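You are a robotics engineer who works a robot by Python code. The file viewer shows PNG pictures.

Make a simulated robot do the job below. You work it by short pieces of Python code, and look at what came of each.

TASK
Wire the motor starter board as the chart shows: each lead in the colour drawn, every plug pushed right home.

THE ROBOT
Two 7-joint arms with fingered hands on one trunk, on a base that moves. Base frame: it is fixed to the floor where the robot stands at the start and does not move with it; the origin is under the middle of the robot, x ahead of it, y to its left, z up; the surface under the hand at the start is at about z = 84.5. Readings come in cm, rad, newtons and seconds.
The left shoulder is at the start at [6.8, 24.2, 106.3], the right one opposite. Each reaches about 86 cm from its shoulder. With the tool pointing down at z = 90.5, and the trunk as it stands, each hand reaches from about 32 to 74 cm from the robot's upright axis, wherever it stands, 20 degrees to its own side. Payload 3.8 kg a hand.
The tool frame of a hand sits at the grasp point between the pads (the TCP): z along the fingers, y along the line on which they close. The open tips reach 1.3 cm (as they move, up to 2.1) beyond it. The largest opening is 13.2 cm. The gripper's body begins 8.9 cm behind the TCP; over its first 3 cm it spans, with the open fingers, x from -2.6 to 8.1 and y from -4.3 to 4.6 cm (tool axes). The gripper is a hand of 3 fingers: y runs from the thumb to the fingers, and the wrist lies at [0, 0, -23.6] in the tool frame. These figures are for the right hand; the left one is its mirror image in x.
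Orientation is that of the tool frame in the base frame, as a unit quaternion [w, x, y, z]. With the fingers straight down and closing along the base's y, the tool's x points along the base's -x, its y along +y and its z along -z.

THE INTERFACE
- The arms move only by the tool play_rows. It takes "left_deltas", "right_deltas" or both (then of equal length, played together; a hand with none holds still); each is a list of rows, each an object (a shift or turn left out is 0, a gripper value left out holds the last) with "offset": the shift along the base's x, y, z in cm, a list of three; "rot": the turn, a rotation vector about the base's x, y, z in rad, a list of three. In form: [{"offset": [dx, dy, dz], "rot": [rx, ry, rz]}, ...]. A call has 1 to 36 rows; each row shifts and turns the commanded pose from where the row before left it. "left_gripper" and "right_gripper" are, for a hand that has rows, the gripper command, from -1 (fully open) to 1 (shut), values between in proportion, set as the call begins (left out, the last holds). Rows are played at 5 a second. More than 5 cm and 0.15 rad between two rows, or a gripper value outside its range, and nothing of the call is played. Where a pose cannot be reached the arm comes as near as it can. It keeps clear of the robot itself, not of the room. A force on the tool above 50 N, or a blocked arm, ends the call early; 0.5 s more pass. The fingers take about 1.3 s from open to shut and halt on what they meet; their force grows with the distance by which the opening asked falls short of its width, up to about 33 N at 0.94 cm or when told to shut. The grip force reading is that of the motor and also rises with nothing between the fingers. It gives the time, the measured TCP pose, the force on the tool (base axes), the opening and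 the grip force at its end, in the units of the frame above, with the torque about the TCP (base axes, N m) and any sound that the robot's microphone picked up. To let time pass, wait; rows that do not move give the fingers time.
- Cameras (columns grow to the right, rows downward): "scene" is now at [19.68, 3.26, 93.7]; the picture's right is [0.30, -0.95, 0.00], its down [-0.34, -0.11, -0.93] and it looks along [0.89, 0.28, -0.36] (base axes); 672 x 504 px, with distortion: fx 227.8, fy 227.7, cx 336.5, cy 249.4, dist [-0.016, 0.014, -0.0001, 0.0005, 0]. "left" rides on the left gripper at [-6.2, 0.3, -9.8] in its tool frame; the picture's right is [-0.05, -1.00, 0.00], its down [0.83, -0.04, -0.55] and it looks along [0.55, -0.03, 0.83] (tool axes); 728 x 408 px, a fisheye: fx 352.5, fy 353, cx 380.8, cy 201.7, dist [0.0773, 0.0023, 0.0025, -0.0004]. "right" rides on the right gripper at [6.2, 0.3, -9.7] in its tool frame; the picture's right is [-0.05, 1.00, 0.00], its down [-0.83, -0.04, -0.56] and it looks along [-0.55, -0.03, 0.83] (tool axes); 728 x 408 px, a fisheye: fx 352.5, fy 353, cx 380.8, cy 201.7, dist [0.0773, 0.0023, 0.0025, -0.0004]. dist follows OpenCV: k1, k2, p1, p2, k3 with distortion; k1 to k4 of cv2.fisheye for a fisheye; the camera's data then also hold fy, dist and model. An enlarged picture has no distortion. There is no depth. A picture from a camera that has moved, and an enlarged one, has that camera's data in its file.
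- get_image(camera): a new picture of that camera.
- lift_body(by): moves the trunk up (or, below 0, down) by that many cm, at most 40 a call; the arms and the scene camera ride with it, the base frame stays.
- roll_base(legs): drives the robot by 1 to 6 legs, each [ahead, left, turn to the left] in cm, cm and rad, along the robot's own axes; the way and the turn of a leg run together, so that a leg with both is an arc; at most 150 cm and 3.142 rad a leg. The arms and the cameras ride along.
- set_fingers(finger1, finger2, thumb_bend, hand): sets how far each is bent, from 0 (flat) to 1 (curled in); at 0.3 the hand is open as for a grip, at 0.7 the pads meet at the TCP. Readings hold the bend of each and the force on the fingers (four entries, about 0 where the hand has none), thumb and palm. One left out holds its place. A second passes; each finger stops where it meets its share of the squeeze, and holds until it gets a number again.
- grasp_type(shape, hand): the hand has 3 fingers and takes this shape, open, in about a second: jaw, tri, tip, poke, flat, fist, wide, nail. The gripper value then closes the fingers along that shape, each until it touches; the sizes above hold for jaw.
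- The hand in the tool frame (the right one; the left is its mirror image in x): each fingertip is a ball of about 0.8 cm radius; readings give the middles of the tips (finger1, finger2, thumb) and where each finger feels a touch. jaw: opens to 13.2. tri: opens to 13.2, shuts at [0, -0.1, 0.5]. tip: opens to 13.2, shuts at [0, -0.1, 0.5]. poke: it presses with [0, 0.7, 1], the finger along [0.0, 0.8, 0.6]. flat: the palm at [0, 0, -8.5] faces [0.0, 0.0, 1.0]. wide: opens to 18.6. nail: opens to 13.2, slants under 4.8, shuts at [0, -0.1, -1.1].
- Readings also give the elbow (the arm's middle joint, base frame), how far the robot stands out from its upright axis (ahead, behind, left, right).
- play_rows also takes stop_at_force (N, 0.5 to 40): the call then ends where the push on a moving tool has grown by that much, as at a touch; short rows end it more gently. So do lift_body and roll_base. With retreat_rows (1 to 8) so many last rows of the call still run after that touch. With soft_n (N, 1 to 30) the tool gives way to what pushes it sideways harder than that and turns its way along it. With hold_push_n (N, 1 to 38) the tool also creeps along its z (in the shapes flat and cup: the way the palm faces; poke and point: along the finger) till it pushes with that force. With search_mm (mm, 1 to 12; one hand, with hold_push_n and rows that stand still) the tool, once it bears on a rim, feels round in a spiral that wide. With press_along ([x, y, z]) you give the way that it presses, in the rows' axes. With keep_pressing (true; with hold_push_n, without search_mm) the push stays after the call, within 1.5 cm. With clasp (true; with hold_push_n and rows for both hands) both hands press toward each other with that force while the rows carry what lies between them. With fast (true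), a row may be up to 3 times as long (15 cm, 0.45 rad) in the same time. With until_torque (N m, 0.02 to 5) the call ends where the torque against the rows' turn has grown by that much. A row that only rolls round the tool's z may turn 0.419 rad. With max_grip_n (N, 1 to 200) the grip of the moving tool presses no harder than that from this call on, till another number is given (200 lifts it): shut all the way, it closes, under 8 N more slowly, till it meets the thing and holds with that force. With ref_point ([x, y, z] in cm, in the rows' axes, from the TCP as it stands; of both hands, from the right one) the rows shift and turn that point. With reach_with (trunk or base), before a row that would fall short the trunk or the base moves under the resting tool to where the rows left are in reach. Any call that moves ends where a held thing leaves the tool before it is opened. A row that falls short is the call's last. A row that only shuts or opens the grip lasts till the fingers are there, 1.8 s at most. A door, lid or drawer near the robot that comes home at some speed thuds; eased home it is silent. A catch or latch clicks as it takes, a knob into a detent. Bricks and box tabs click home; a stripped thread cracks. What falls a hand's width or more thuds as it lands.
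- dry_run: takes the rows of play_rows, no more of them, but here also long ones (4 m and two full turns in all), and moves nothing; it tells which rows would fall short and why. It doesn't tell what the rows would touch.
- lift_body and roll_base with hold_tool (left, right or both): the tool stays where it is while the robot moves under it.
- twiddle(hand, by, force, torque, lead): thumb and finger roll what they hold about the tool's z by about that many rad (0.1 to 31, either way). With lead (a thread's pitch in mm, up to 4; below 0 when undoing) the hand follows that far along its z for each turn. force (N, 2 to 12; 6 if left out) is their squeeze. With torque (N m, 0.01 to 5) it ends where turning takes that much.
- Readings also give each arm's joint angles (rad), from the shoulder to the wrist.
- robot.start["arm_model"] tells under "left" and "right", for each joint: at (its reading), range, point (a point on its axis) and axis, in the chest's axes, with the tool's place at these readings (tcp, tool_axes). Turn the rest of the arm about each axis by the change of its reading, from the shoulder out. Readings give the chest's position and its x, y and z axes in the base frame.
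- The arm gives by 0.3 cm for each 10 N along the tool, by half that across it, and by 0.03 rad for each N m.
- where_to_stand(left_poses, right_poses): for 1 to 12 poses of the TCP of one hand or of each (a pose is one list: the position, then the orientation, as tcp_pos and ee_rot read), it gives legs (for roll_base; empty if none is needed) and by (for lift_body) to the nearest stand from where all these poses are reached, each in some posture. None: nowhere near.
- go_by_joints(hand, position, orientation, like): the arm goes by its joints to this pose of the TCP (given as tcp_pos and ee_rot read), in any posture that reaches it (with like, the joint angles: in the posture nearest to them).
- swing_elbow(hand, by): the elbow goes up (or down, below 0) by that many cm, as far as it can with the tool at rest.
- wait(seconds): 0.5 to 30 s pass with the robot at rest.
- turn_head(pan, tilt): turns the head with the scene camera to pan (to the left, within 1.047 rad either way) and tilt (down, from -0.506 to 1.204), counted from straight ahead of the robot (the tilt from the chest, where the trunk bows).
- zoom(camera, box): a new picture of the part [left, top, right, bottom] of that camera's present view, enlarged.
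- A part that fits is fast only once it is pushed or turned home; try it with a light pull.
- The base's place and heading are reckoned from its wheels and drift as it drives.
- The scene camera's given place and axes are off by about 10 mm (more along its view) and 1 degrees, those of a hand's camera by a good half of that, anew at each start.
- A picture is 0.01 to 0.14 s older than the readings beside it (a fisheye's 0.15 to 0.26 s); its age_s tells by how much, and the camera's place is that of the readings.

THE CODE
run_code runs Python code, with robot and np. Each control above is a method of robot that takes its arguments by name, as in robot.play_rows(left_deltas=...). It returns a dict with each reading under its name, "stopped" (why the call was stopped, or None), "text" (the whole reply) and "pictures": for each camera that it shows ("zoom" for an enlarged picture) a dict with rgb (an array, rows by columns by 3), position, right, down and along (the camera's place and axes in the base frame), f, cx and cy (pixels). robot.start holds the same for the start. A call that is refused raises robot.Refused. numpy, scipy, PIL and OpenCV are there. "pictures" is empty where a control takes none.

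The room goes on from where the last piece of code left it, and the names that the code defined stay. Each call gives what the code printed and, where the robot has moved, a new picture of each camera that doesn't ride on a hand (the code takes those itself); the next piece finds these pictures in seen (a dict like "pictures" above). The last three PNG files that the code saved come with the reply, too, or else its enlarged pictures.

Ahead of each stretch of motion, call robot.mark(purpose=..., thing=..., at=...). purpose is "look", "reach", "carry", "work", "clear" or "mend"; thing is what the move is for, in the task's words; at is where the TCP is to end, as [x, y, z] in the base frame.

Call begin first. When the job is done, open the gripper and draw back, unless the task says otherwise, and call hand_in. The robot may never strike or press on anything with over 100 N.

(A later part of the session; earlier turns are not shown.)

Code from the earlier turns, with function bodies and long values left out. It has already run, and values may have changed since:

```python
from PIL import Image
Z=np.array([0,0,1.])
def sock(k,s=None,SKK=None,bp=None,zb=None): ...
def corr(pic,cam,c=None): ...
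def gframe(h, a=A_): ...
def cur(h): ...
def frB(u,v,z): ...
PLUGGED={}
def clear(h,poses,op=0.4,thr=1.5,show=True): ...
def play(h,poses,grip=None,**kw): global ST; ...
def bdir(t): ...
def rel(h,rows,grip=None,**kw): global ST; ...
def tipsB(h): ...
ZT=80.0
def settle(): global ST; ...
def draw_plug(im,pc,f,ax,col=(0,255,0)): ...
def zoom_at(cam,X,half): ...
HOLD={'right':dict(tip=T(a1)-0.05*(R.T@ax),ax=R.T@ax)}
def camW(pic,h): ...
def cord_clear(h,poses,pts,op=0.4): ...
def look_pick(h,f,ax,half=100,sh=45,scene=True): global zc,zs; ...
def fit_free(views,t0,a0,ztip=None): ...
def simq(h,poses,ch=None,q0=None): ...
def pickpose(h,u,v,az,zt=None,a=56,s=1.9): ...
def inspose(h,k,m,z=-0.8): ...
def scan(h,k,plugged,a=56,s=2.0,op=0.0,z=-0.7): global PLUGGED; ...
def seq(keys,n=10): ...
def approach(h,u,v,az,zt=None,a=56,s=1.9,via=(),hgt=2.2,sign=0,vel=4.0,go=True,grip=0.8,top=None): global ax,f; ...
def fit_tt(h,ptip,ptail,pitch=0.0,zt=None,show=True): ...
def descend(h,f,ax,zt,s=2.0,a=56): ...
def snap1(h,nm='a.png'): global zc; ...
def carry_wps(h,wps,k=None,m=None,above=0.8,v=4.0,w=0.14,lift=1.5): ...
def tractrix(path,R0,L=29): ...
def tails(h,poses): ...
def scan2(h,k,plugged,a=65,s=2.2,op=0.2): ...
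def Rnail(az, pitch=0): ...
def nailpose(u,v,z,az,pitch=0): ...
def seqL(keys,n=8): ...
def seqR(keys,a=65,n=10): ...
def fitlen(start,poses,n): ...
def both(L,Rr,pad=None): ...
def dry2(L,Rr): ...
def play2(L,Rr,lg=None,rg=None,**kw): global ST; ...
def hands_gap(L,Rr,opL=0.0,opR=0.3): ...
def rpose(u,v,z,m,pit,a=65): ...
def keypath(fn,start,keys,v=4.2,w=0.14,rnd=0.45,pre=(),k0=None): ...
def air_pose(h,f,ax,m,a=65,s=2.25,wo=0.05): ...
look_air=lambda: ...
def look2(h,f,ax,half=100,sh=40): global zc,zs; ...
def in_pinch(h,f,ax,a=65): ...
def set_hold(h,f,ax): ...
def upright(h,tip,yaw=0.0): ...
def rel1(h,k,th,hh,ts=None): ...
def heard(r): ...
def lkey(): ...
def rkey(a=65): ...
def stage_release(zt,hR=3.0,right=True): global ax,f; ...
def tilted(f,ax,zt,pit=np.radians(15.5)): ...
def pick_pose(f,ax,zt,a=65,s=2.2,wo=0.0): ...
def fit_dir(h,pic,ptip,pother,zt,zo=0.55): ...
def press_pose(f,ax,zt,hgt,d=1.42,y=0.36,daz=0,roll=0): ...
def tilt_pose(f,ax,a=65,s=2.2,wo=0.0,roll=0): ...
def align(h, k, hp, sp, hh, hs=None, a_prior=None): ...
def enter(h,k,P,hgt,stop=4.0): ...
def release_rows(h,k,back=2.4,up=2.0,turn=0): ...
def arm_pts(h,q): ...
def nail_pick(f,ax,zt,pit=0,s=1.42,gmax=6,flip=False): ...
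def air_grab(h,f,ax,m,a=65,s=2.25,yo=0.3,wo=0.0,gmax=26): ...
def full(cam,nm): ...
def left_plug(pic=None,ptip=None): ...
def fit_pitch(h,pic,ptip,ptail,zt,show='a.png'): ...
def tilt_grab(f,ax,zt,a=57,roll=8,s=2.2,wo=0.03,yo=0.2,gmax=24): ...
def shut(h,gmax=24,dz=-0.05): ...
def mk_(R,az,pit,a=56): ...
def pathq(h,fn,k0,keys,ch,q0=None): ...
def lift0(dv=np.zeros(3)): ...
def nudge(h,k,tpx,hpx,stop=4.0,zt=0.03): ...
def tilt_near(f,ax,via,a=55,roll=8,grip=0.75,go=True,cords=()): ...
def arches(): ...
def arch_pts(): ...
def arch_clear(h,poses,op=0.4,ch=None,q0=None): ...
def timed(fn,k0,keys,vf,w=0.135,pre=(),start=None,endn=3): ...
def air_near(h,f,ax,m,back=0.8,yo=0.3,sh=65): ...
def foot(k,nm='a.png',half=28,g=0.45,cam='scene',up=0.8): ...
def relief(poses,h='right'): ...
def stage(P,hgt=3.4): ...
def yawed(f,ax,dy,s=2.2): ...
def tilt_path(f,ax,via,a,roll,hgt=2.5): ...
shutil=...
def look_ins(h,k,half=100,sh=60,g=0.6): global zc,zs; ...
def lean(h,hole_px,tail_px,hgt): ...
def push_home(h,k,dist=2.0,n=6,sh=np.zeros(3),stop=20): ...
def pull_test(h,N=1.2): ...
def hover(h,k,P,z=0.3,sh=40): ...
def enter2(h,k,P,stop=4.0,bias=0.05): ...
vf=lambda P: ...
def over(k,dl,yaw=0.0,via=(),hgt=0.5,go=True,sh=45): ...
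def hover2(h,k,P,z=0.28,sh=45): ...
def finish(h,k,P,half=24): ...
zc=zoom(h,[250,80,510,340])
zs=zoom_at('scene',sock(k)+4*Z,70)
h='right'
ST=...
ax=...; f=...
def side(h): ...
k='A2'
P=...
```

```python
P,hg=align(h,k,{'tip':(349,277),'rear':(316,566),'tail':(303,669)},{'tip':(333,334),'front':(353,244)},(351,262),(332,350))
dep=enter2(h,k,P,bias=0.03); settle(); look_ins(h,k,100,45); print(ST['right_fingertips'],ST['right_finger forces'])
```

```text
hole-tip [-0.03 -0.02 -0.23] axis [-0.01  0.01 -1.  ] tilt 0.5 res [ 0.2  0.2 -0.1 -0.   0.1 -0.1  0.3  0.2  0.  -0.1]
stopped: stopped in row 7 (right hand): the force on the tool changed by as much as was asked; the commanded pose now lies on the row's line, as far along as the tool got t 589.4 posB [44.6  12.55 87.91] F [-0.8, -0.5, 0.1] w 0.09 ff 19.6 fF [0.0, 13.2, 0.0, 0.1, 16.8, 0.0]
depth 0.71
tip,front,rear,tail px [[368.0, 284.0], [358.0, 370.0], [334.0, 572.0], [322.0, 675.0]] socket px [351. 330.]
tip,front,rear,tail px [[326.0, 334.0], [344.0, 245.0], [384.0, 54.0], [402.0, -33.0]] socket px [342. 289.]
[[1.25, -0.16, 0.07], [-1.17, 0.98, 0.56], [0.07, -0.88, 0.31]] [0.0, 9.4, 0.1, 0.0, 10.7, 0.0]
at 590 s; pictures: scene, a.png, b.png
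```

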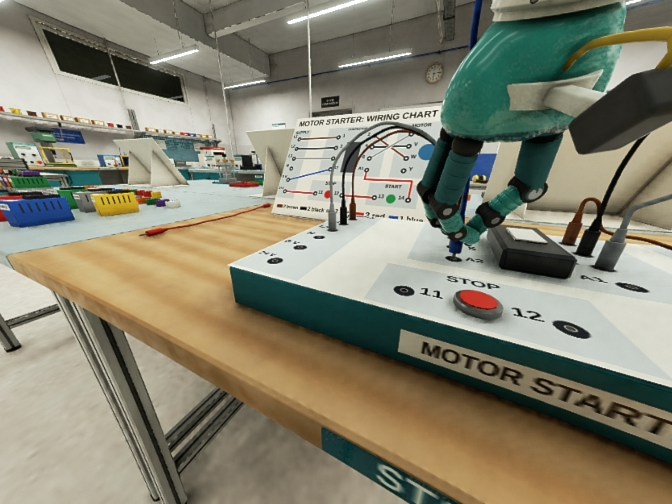

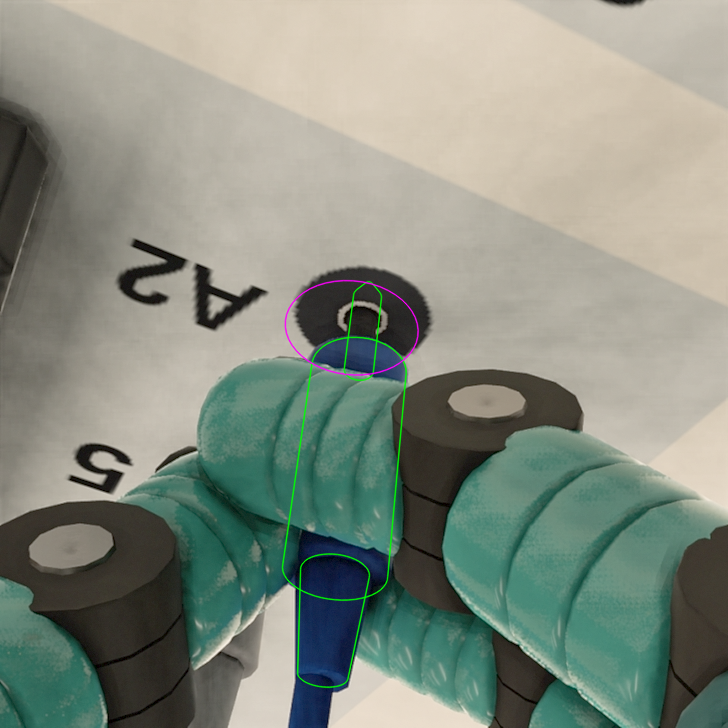

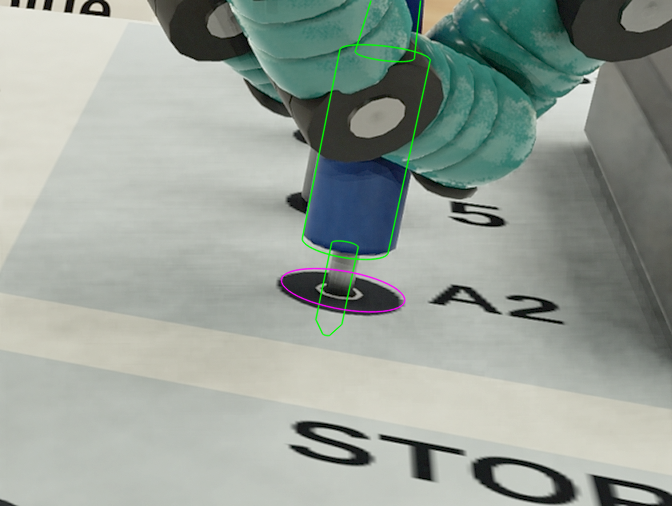

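```python
ok=push_home(h,k,2.0); z=foot(k,'b.png',22)
if ok: pull_test(h,1.5)
z=foot(k,'a.png',22)
```

```text
stopped: None t 591.4 posB [44.6  12.55 86.89] F [2.7, -3.2, 16.1] w 0.08 ff 32.0 fF [0.1, 19.0, 0.1, 0.1, 34.8, 0.1]
['heard: snap'] down 1.08 [[1.16, -0.36, 0.02], [-1.22, 0.82, 0.49], [0.04, -0.55, 0.14]] [1.93 2.37 2.31]
stopped: None t 592.3 posB [44.62 12.32 87.01] F [2.2, -0.4, -0.3] w 0.01 ff 32.2 fF [0.1, 18.0, 0.0, 0.1, 29.2, 0.0]
mean [2.69, 0.3, 0.18] rose 0.12 []
at 592 s; pictures: scene, b.png, a.png
```

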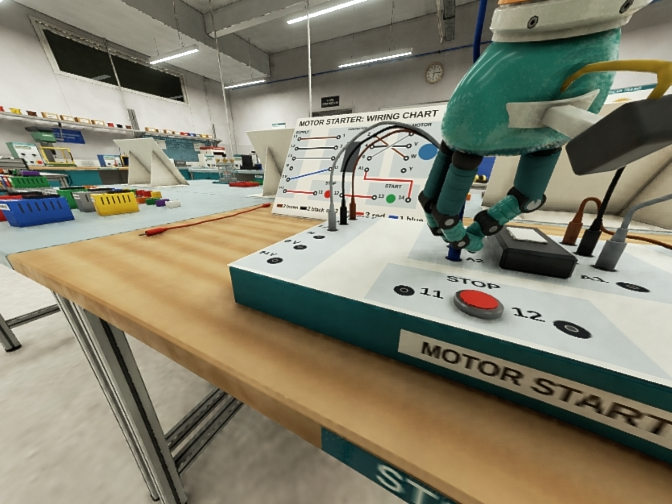

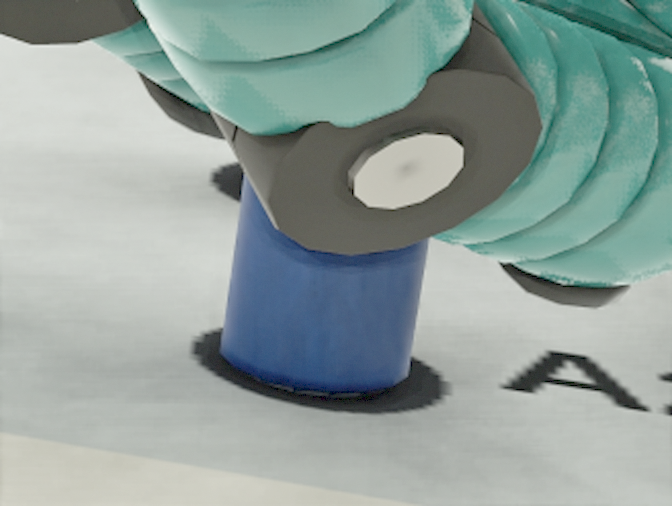

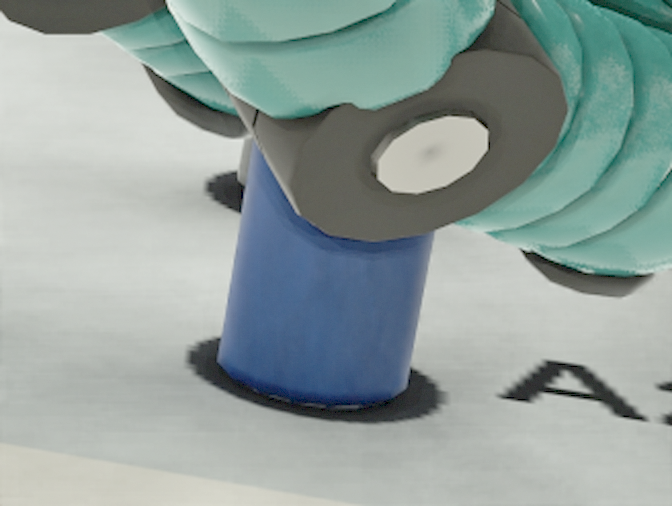

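```python
r=rel(h,[0.1*Z,np.zeros(3),np.zeros(3)]); print(r['right_mean force'],heard(r))
PLUGGED['A2']='blue'; pre=release_rows(h,'A2'); k0=rkey(); print(k0,lkey())
L=keypath(nailpose,cur('left'),[(46,18.5,114.5,8,50),(43.5,26.5,110.5,30,34),(40.8,34.5,102,60,10),(38.8,38.5,92,87,-12),(38.3,39.3,85.5,96,-24),(38.3,39.5,82.4,96,-28)],k0=lkey(),v=3.6)
R1=keypath(rpose,pre[-1],[(39,13.5,92,k0[3],88),(36,18,99,k0[3]-18,76)]); Rr=relief([cur(h)]+pre+fitlen(pre[-1],R1,len(L)-5))
hands_gap(L,Rr); arch_clear('left',L,0); clear('right',Rr,0.3); top=sock('A2')+3.98*Z; print([float(round(np.linalg.norm(p+R@np.array([2.56,0,-0.9])-top),1)) for p,R in L])
if not heard(r) and dry2(L,Rr):
    robot.mark(purpose='carry',thing='free plug of the blue lead, to be regripped',at=L[-1][0].tolist())
    r=play2(L,Rr,rg=0.73); print(heard(r)); settle(); f,ax=left_plug(); look_pick('left',f,ax,110,scene=False); zs=zoom_at('scene',f-2*ax,50); Image.fromarray(draw_plug(zs['rgb'].copy(),corr(zs,'scene'),f,ax)).save('b.png'); z=foot('A2','c.png',26,up=1.2); print(tipsB('left'))
```

```text
stopped: None t 593.0 posB [44.63 12.31 87.02] F [1.7, -0.7, 0.0] w 0.01 ff 31.7 fF [0.0, 16.8, 0.0, 0.0, 29.1, 0.1]
[2.06, -0.47, 0.02] []
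plug in tool [-0.55  0.47  0.35]
[ 45.27  12.61  86.87 179.59  89.61] [ 47.52  15.29 117.62   0.05  55.76]
hands gap (5.9, 'palm', 'wrist', 1)
left arch hand (8.3, 'thumb', 10, 'arch4') arm (19.9, 14, 'arch4')
clear {'board': (0.69, 'f1', 1), 'contactor': (0.96, 'thumb', 0), 'plugA2': (-0.06, 'f2', 0)}
[26.2, 24.8, 24.4, 24.3, 24.2, 24.0, 23.8, 23.7, 23.7, 23.7, 23.6, 23.6, 23.7, 24.0, 24.3, 24.8, 25.3, 25.7]
every row is in reach
stopped: None t 597.1
  left err [-0.31  0.17  0.21] w 0.72 fF [2.0, 1.7, 0.1, 0.0, 3.8, 0.0] q [ 1.76  1.76 -1.59  2.07 -1.04  0.89  0.46]
  right err [-0.08 -0.01  0.27] w 1.79 fF [0.1, 0.0, 0.0, 0.1, 0.0, 0.0] q [ 2.56  0.6  -1.46  1.86  1.94 -1.51  0.09]
[]
hand px tip,rear,tail [383.94 162.55 373.   495.72 370.54 570.54]
[[36.9  40.96 82.42]
 [37.   38.91 83.53]
 [39.26 40.2  83.12]]
at 598 s; pictures: scene, a.png, b.png, c.png
```

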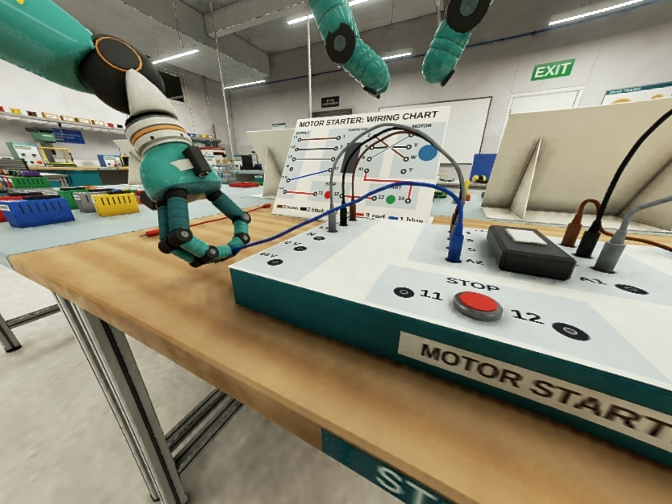

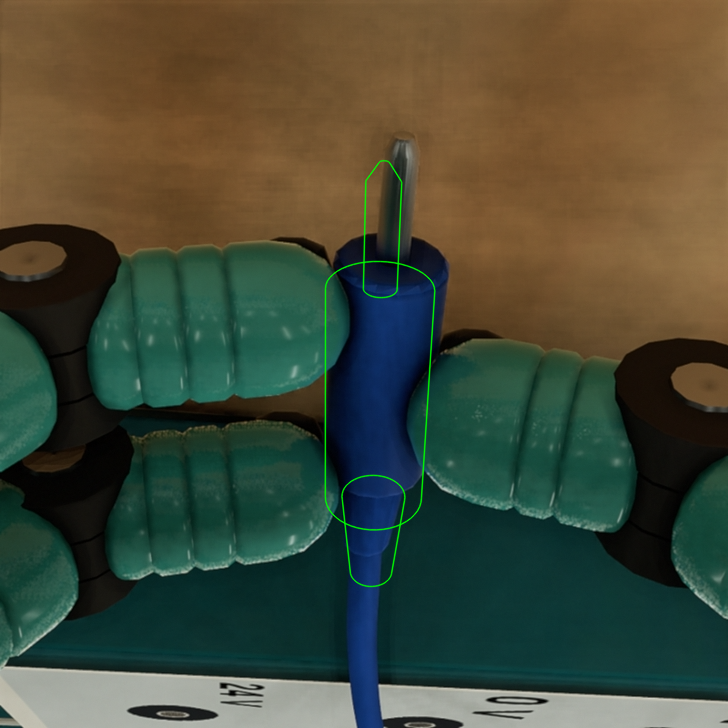

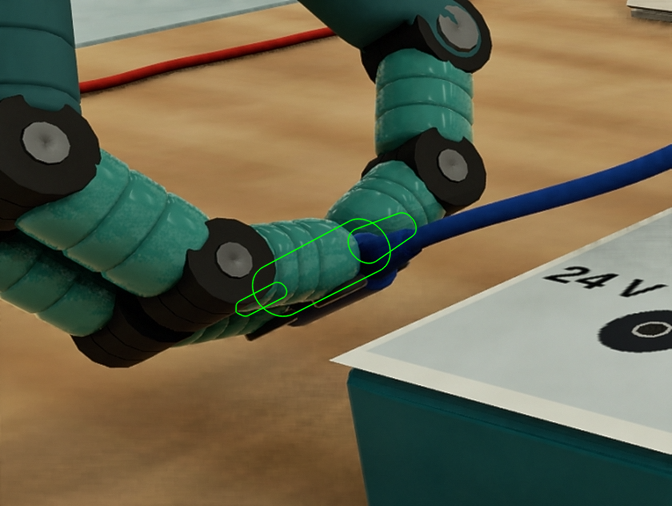

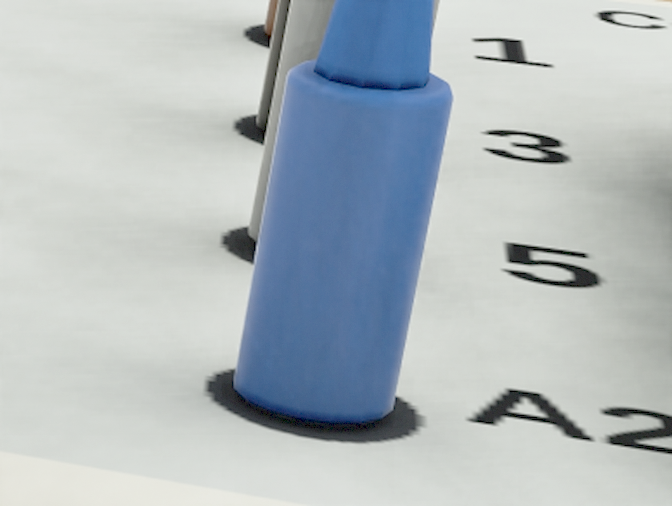

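```python
f,ax=stage(nailpose(38.2,39.7,81.6,96,-30))
zs=zoom_at('scene',f-2*ax,50); Image.fromarray(draw_plug(zs['rgb'].copy(),corr(zs,'scene'),f,ax)).save('b.png')
```

```text
stopped: None t 598.7 err [ 0.29 -0.11 -0.09] 0.003 F [-0.4, 0.2, 0.9] w 0.69 q [ 1.73  1.75 -1.6   2.05 -1.    0.86  0.4 ] elbow [ 14.97  62.88 114.07]
stopped: None t 600.1 posB [38.44 39.17 80.99] F [0.1, -0.3, 0.4] w 1.83 ff 0.0 fF [0.0, 0.0, 0.1, 0.1, 0.1, 0.0]
stopped: None t 601.0 posB [38.14 41.11 83.99] F [0.2, 0.5, 0.8] w 1.84 ff 0.1 fF [0.0, 0.0, 0.0, 0.0, 0.0, 0.1]
hand px tip,rear,tail [368.63 210.55 358.18 491.02 355.71 557.36]
at 602 s; pictures: scene, a.png, b.png
```

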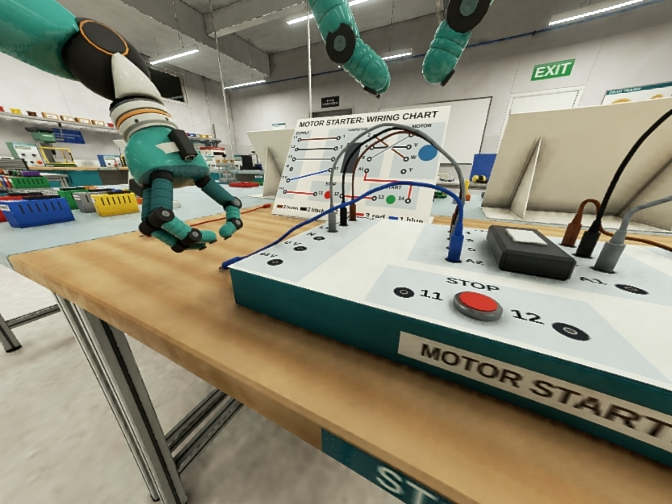

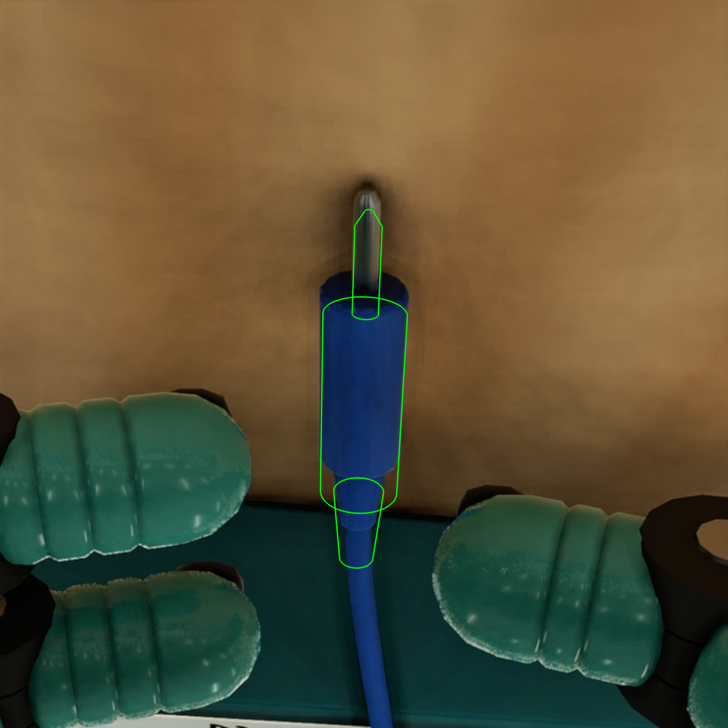

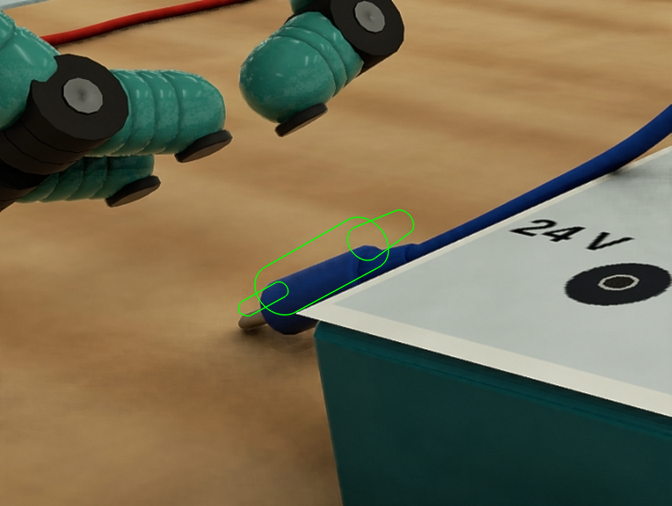

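```python
f,ax=fit_free([(camW(zc,'left'),{'tip':(368,187),'tail':(358,521)},.03),(corr(zs,'scene'),{'tip':(240,326),'tail':(414,254)},.07)],f+1.38*ax,ax,ztip=ZT+0.14)
Rr,Pk=tilt_path(*yawed(f,ax,-4),[(36,31,97,124,52)],58,7)
L=keypath(nailpose,cur('left'),[(38.5,49,89.5,125,-18),(42.8,65,88,175,0),(43.3,67.4,83.6,181,0)],k0=lkey())
Rr=[cur('right')]*1+Rr; print(len(L),len(Rr)); L,Rr=both(L,Rr,pad='left' if len(L)<len(Rr) else 'right'); hands_gap(L,Rr); clear('right',Rr+[Pk],0.3); arch_clear('right',Rr+[Pk]); clear('left',L,0.7)
crd=np.array([frB(*x) for x in [(45,13,88.5),(45,14,92.5),(44,18,92.5),(41.5,26,88.3),(39.7,33,84.7),(38.7,37,82.5)]]); cord_clear('right',Rr[::2]+[Pk],crd)
if dry2(L,Rr):
    robot.mark(purpose='reach',thing='free plug of the blue lead',at=Pk[0].tolist()); play2(L,Rr,lg=0.7,rg=0.76); settle()
    fg=frB(41.9,67.4,ZT+.55); ag=bdir(np.radians(181)); look_pick('left',fg,ag,130,scene=False); shutil.copy('a.png','c.png'); look_pick('right',f,ax,100,50)
```

```text
tip [38.17 42.15 80.09] az 96.7 pitch 25.8 res [ 0.  -0.2  0.2  0.1 -0.2  0.2 -0.4 -0.4 -0.  -0.6]
14 14
hands gap (16.2, 'f2', 'f1', 6)
clear {'table': (0.84, 'f2', 14), 'board': (0.76, 'thumb', 14)}
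right arch hand (3.7, 'wrist', 14, 'arch4') arm (3.7, 14, 'arch4')
clear {}
cord [(9.5, 'f2'), (9.3, 'f2'), (9.7, 'f2'), (9.7, 'f2'), (8.3, 'f2'), (6.3, 'f2'), (3.4, 'thumb'), (1.6, 'thumb')]
every row is in reach
stopped: None t 604.7
  left err [ 0.22 -0.51 -0.04] w 1.93 fF [0.1, 0.0, 0.0, 0.1, 0.0, 0.0] q [ 1.77  1.7  -1.56  1.4  -1.3   1.3   1.56]
  right err [0.14 0.12 0.08] w 1.6 fF [0.1, 0.2, 0.1, 0.0, 0.1, 0.1] q [ 2.23  0.28 -1.64  1.39  1.91 -0.71  1.08]
hand px tip,rear,tail [378.03 233.   364.75 469.41 361.62 525.06]
hand px tip,rear,tail [410.25 222.15 347.73 490.65 326.79 580.59]
at 605 s; pictures: scene, c.png, a.png, b.png
```

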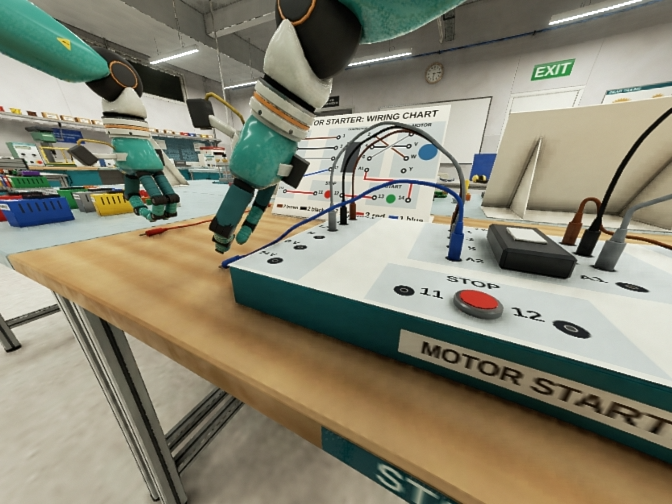

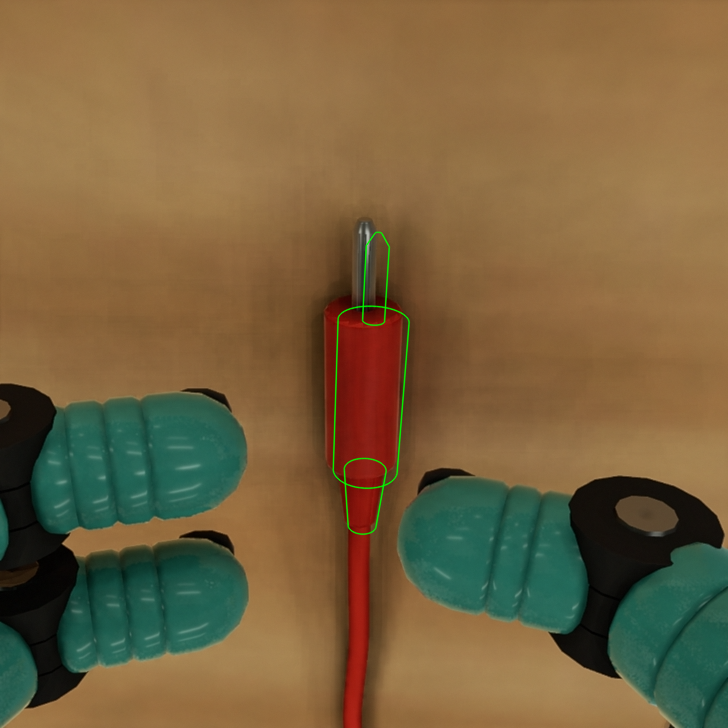

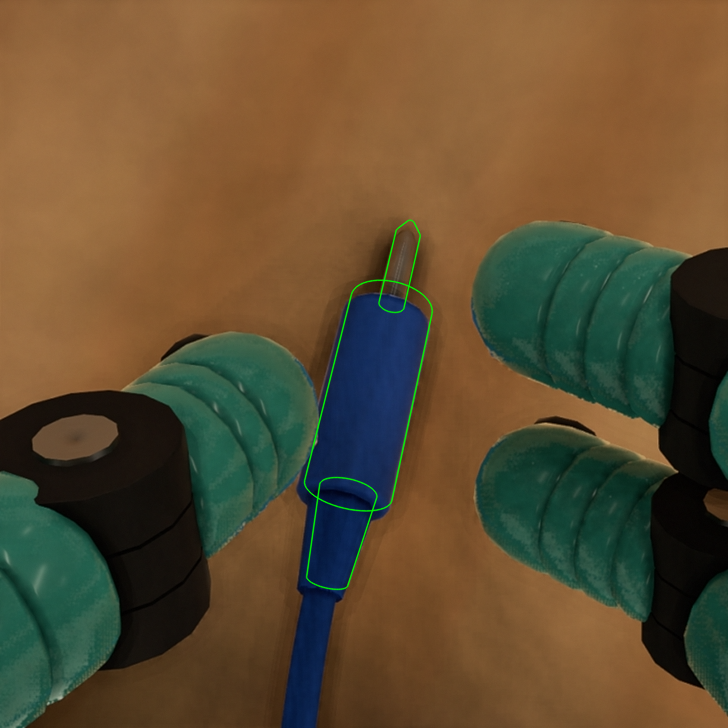

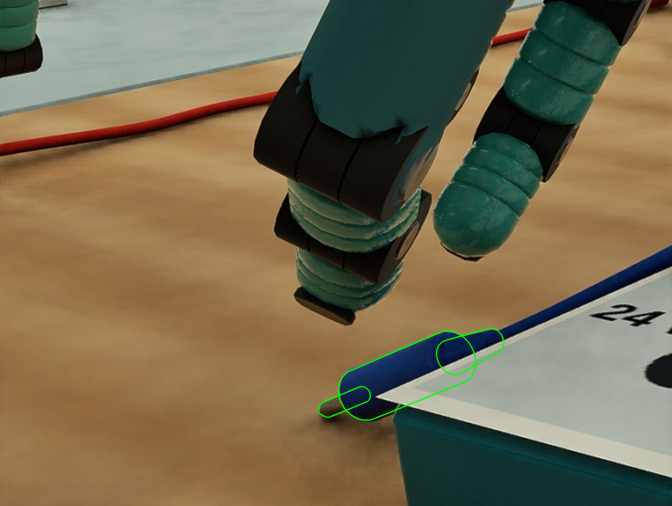

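```python
h='right'
f,ax=fit_free([(camW(zc,h),{'tip':(408,228),'rear':(343,501),'tail':(321,592)},.03),(corr(zs,'scene'),{'tip':(319,411),'tail':(502,337)},.06)],f+1.38*ax,ax,ztip=ZT+0.14)
fy,ay=yawed(f,ax,-4); tilt_grab(fy,ay,ZT,a=58,roll=7,s=2.28,yo=0.15,wo=0.08)
```

```text
tip [38.14 42.03 80.18] az 97.0 pitch 25.0 res [ 0.  -0.8 -0.   0.2 -0.   0.6  0.   1.4 -0.8 -1.4  1.   0.5]
shift [-0.19 -0.45 -2.59]
stopped: None t 606.8 err [-0.33  0.17 -0.12] 0.004 F [0.6, 0.6, 0.9] w 1.6 q [ 2.19  0.27 -1.68  1.41  1.85 -0.65  1.12] elbow [ 39.73  -3.67 111.63]
[2.62 1.4  1.6 ] [0.1, 0.1, 0.0, 0.0, 0.1, 0.0]
front in pinch (p,n,w) [2.03 0.38 0.17] axis [ 1. -0.  0.]
hand px tip,rear,tail [415.64 205.95 331.   523.43 301.66 633.46]
at 607 s; pictures: scene, a.png
```

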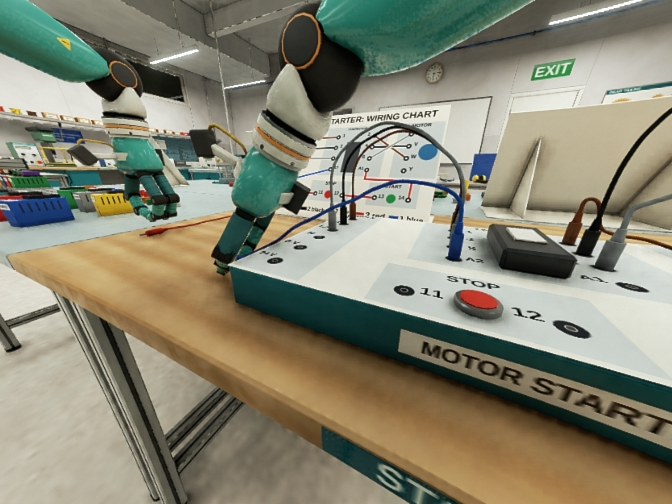

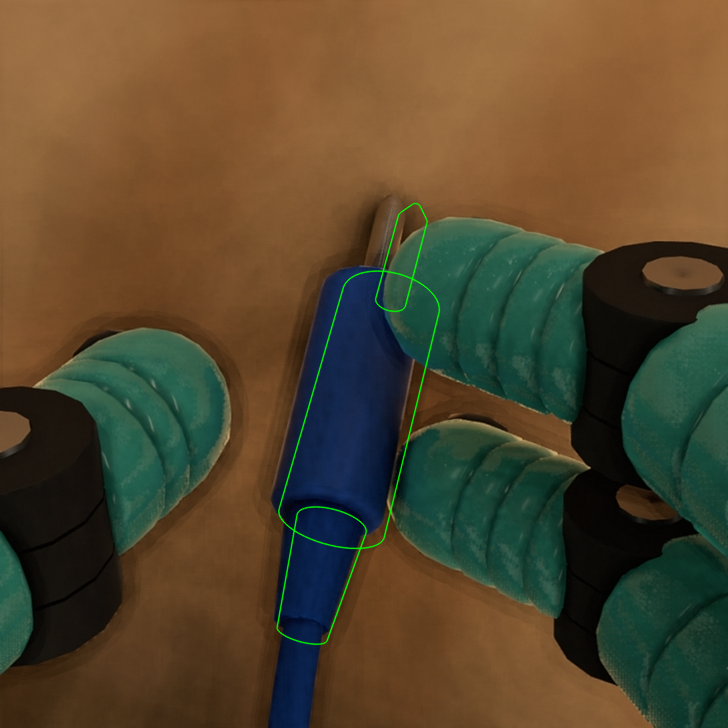

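```python
p,R=cur(h); n_=R@gframe(h,np.radians(58))[1]; d=-0.24*ax+0.15*n_-0.04*Z
rel(h,[d,np.zeros(3)]); in_pinch(h,f,ax,58)
rel(h,[np.zeros(3)],grip=1.0,max_grip_n=24); settle(); print(ST['right_fingertips'],ST['right_finger forces']); look2(h,f,ax,100,50)
```

```text
stopped: None t 607.4 posB [38.09 38.7  82.24] F [-0.1, 0.1, 0.5] w 1.6 ff 0.1 fF [0.1, 0.1, 0.0, 0.0, 0.0, 0.1]
front in pinch (p,n,w) [2.41 0.07 0.25] axis [ 1.   -0.07 -0.01]
stopped: None t 608.5 posB [38.06 38.73 82.24] F [-0.1, 0.9, 0.1] w 0.39 ff 14.6 fF [0.0, 1.9, 0.1, 0.0, 1.9, 0.0]
[[1.15, 0.08, 0.19], [-1.18, 1.22, 0.55], [-0.04, -0.8, 0.27]] [0.0, 8.6, 0.1, 0.0, 9.5, 0.0]
at 609 s; pictures: scene, a.png, b.png
```

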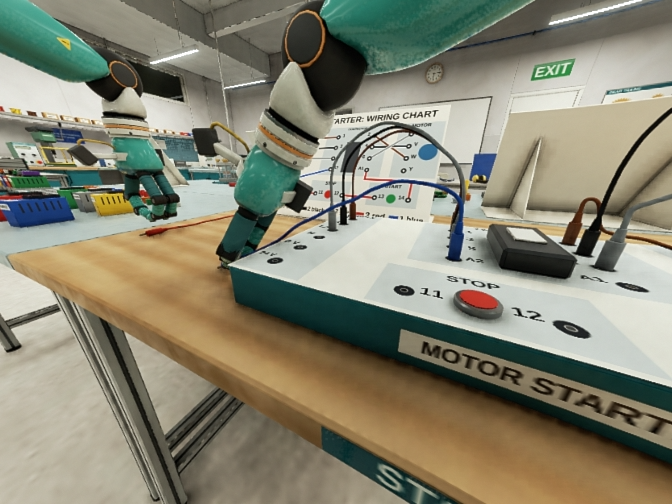

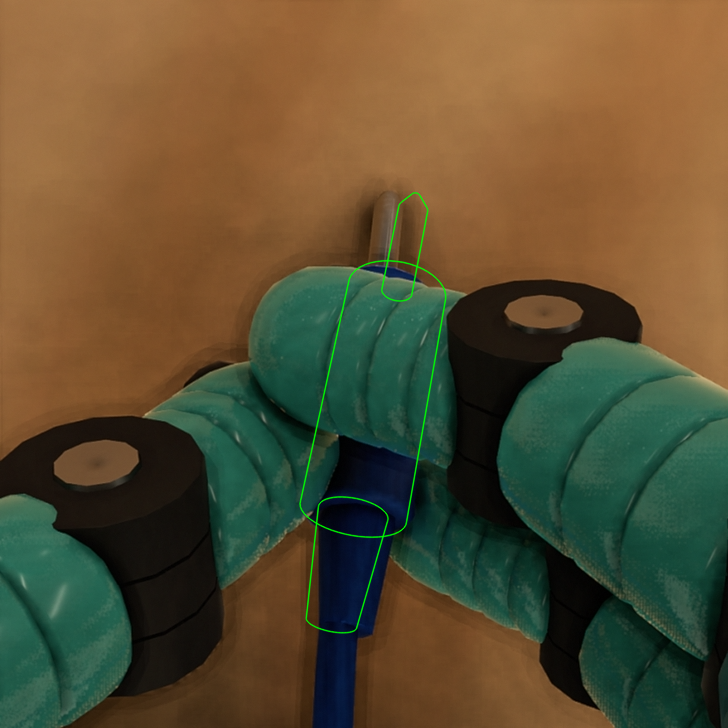

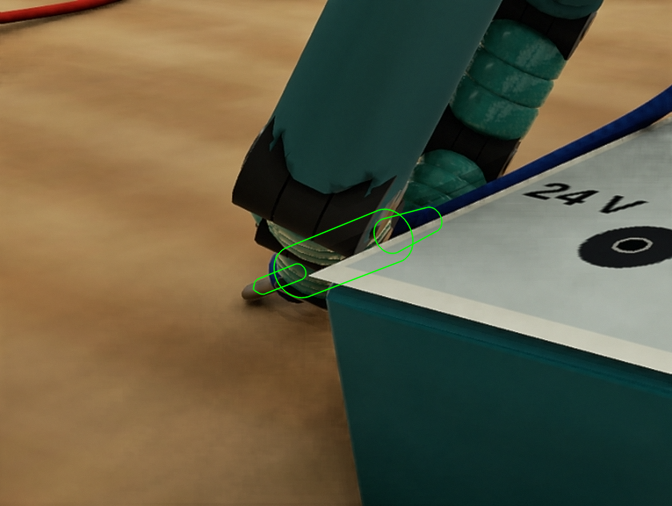

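```python
f,ax=fit_free([(camW(zc,h),{'tip':(389,193),'rear':(358,514),'tail':(346,626)},.03),(corr(zs,'scene'),{'tip':(243,295)},.06)],f+1.38*ax,ax,ztip=ZT+0.15)
set_hold(h,f,ax); side(h); print(rkey())
poses=carry_wps(h,[(38.3,38.8,84.5,103,27),(38.4,38,88.5,110,39),(39.2,33.5,91.5,134,66),(40.2,30.2,90.5,172,85)],'0V',182,above=0.6,v=3.0,w=0.13,lift=1.0); print(simq(h,poses)); arch_clear(h,poses,-0.3)
```

```text
tip [37.84 41.94 80.17] az 102.4 pitch 26.1 res [ 0.  -0.2 -0.5 -0.2  0.1  0.2 -0.1  1.   0.1  0.2]
front in pinch (p,n,w) [ 2.3  -0.1   0.51] axis [ 0.99 -0.15  0.08]
tips dist,s [(1.48, 1.65), (1.16, 2.37), (1.22, 2.27)] tool ax [0.5  0.11 0.86]
offset toward pocket 0.24
[38.29 38.52 81.55 89.79 32.26]
17 rows
clear {'board': (1.37, 'thumb', 0)}
every row is in reach
(array([ 2.61,  0.19, -1.77,  1.65,  1.55, -1.24,  0.28]), np.float64(0.01), np.float64(0.36))
right arch hand (4.1, 'wrist', 0, 'arch4') arm (4.1, 0, 'arch4')
at 609 s; pictures: scene
```

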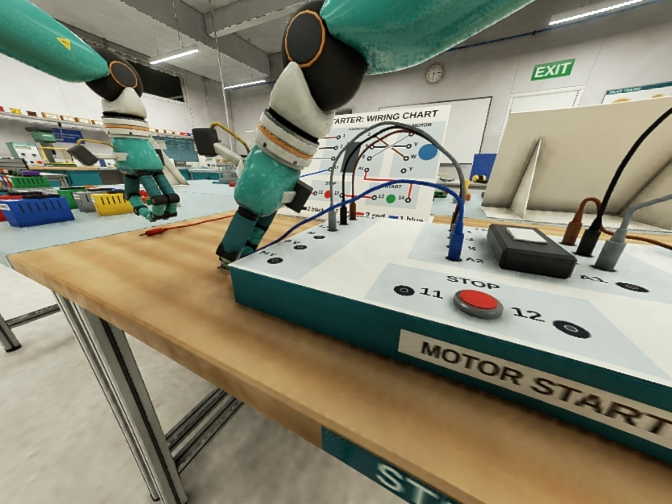

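```python
robot.mark(purpose='carry',thing='blue plug to socket 0V',at=poses[-1][0].tolist())
r=play(h,poses); settle(); print(ST['right_finger forces'],heard(r)); k='0V'; look_ins(h,k,100,45)
```

```text
stopped: None t 613.0 err [ 0.09 -0.07  0.02] 0.004 F [-0.4, 0.0, 0.6] w 0.06 q [ 2.61  0.18 -1.78  1.65  1.55 -1.23  0.28] elbow [ 33.74   1.68 123.45]
[0.1, 17.3, 0.0, 0.0, 21.7, 0.0] []
tip,front,rear,tail px [[373.0, 254.0], [363.0, 350.0], [342.0, 573.0], [331.0, 683.0]] socket px [381. 211.]
tip,front,rear,tail px [[341.0, 330.0], [337.0, 247.0], [329.0, 69.0], [325.0, -11.0]] socket px [339. 367.]
at 614 s; pictures: scene, a.png, b.png
```

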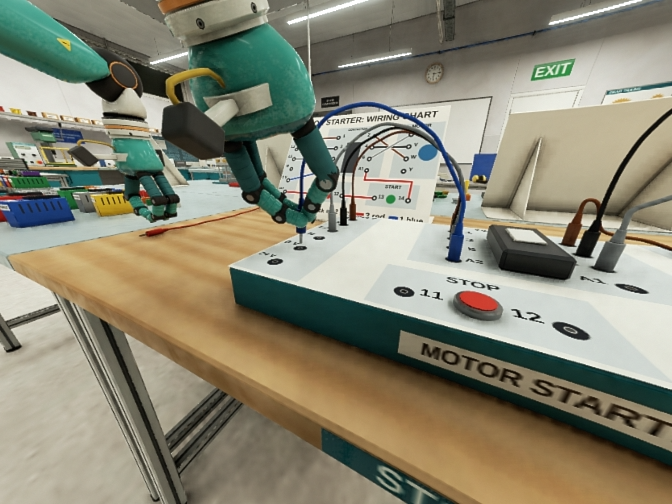

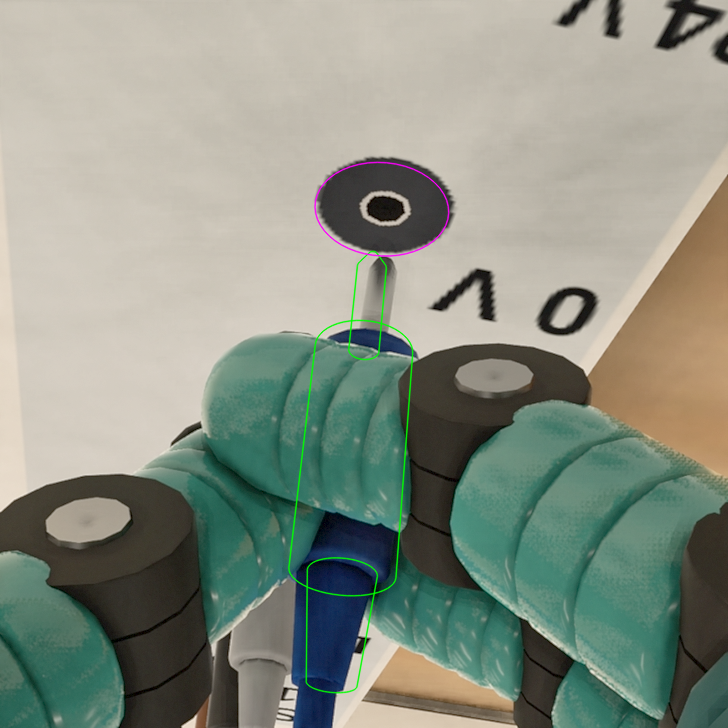

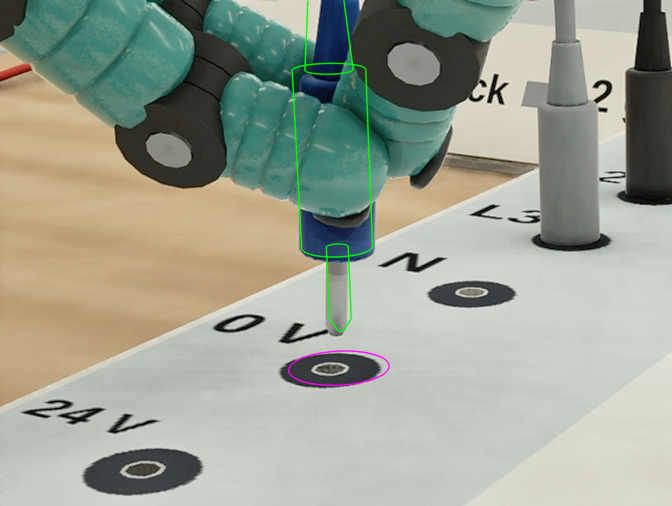

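```python
P,hg=align(h,k,{'tip':(385,258),'rear':(337,575),'tail':(318,683)},{'tip':(337,335),'front':(337,252),'rear':(337,76)},(385,208),(330,369))
robot.mark(purpose='work',thing='blue plug into socket 0V',at=(P[0]-1.4*Z).tolist())
hover(h,k,P,z=0.33,sh=45)
```

```text
hole-tip [-0.31 -0.09 -0.49] axis [-0.03  0.04 -1.  ] tilt 3.2 res [-0.7  0.1 -0.2 -0.4  0.4 -0.5 -0.8 -0.6 -0.3 -0.2  0.1  0. ]
stopped: None t 614.4 err [ 0.07 -0.1  -0.08] 0.008 F [-0.5, 0.3, -0.2] w 0.07 q [ 2.63  0.14 -1.78  1.63  1.57 -1.27  0.27] elbow [ 32.77   2.68 123.26]
tip,front,rear,tail px [[376.0, 266.0], [361.0, 361.0], [328.0, 580.0], [312.0, 687.0]] socket px [385. 251.]
tip,front,rear,tail px [[341.0, 327.0], [336.0, 245.0], [327.0, 69.0], [322.0, -10.0]] socket px [338. 341.]
at 615 s; pictures: scene, a.png, b.png
```

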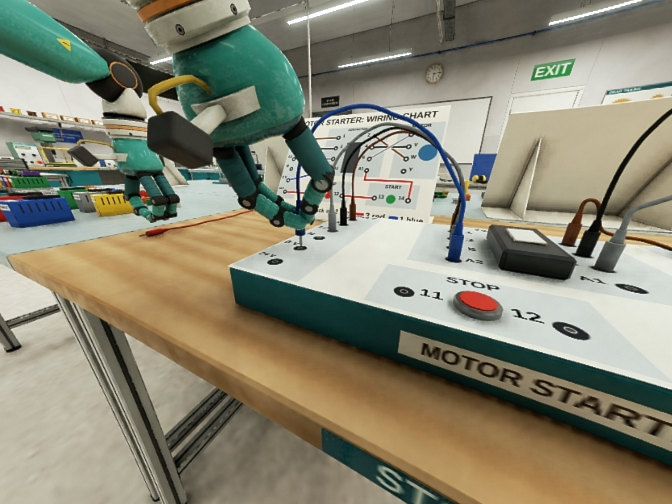

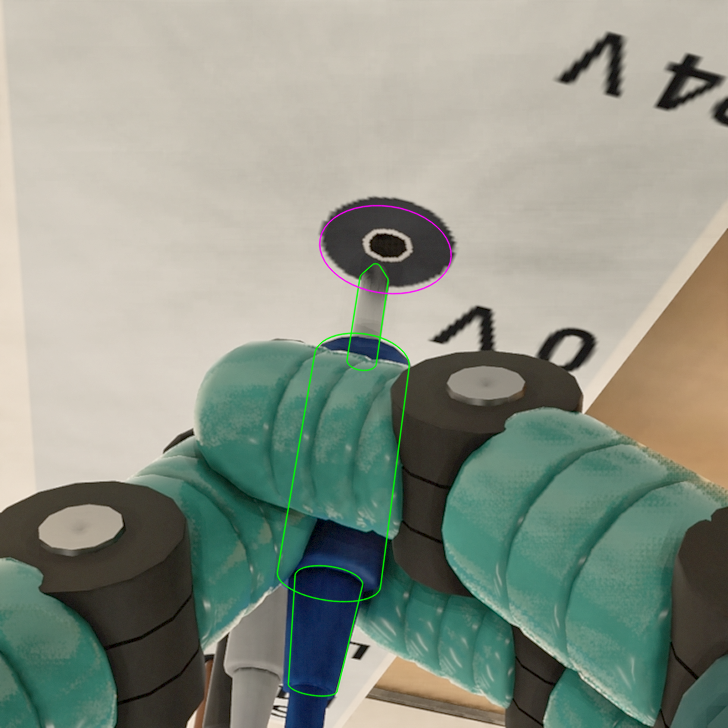

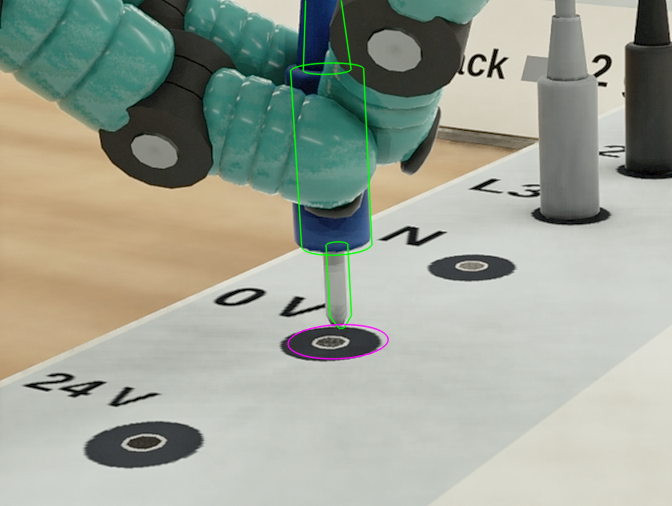

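```python
P,hg=align(h,k,{'tip':(375,266),'rear':(327,581),'tail':(310,688)},{'tip':(338,325),'front':(333,243),'rear':(323,70)},(387,245),(330,343))
dep=enter2(h,k,P,bias=0.04); look_ins(h,k,100,45); print(ST['right_fingertips'],ST['right_finger forces'])
```

```text
hole-tip [-0.1   0.09 -0.28] axis [ 0.   -0.01 -1.  ] tilt 0.3 res [-0.1  0.2 -0.  -0.1  0.1 -0.  -0.2  0.4  0.   0.1  0.1 -0.4]
stopped: stopped in row 7 (right hand): the force on the tool changed by as much as was asked; the commanded pose now lies on the row's line, as far along as the tool got t 616.7 posB [39.63 29.12 87.83] F [-0.1, 0.3, -3.1] w 0.06 ff 23.9 fF [0.0, 18.0, 0.0, 0.0, 22.4, 0.0]
depth 0.57
tip,front,rear,tail px [[379.0, 259.0], [364.0, 354.0], [331.0, 574.0], [314.0, 681.0]] socket px [367. 303.]
tip,front,rear,tail px [[341.0, 327.0], [336.0, 246.0], [327.0, 74.0], [322.0, -4.0]] socket px [345. 292.]
[[1.16, -0.34, 0.03], [-1.21, 1.06, 0.55], [0.03, -0.89, 0.44]] [0.0, 18.0, 0.0, 0.0, 22.4, 0.0]
at 617 s; pictures: scene, a.png, b.png
```

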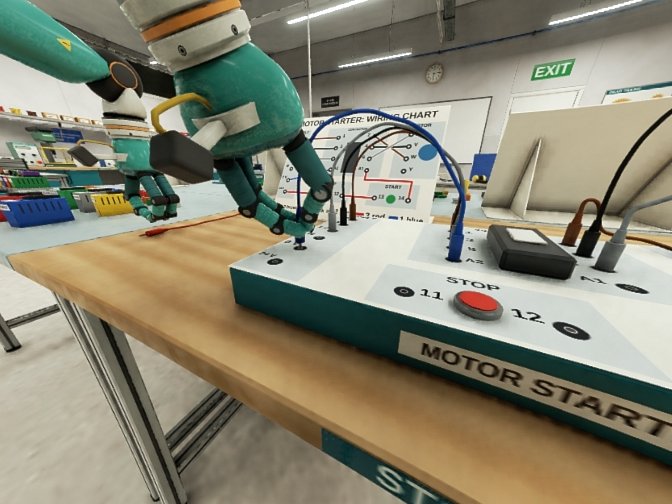

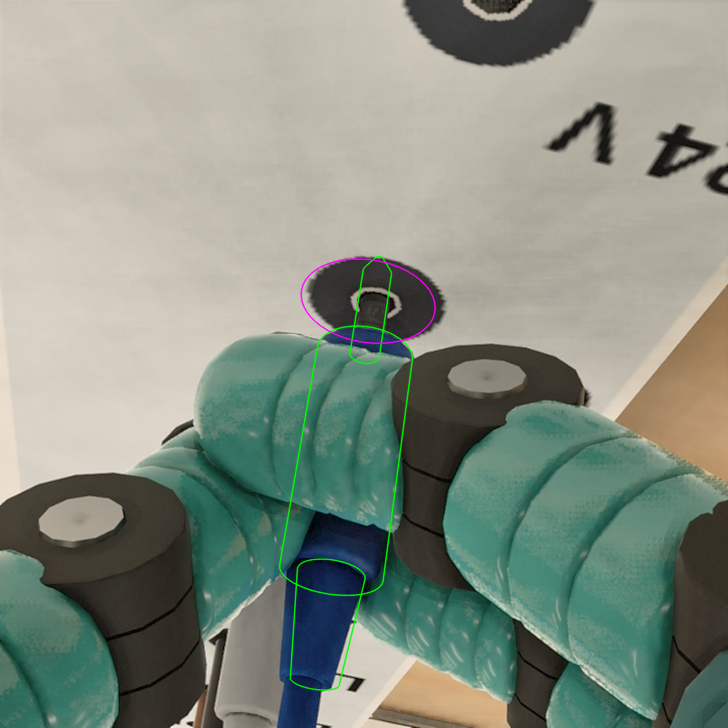

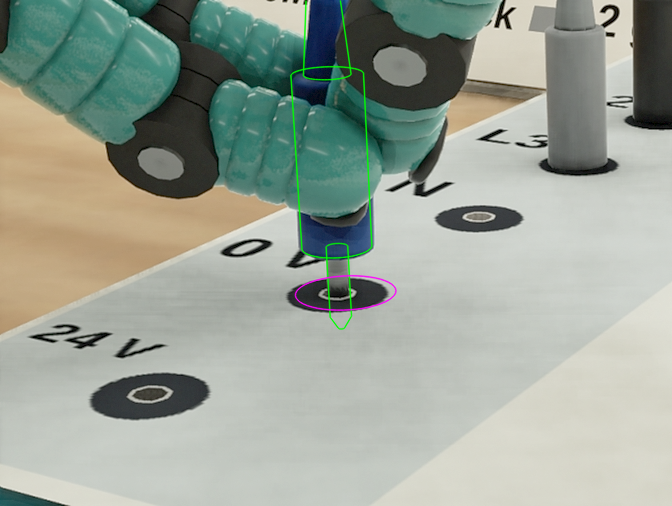

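```python
ok=push_home(h,k,2.0); z=foot(k,'b.png',20)
if ok: pull_test(h,1.7)
z=foot(k,'a.png',20)
```

```text
stopped: stopped in row 6 (right hand): the force on the tool changed by as much as was asked; the commanded pose now lies on the row's line, as far along as the tool got t 619.0 posB [39.68 29.09 87.01] F [0.3, -2.9, 4.7] w 0.13 ff 31.9 fF [0.0, 20.3, 0.0, 0.0, 31.5, 0.0]
['heard: snap'] down 0.82 [[1.25, -0.35, -0.03], [-1.21, 1.28, 0.57], [-0.01, -0.76, 0.25]] [1.95 2.44 2.43]
stopped: None t 619.9 posB [39.65 29.05 87.05] F [0.7, -0.1, 0.7] w 0.08 ff 31.3 fF [0.0, 21.1, 0.0, 0.0, 30.1, 0.0]
mean [0.55, -0.18, 0.16] rose 0.04 []
at 620 s; pictures: scene, b.png, a.png
```

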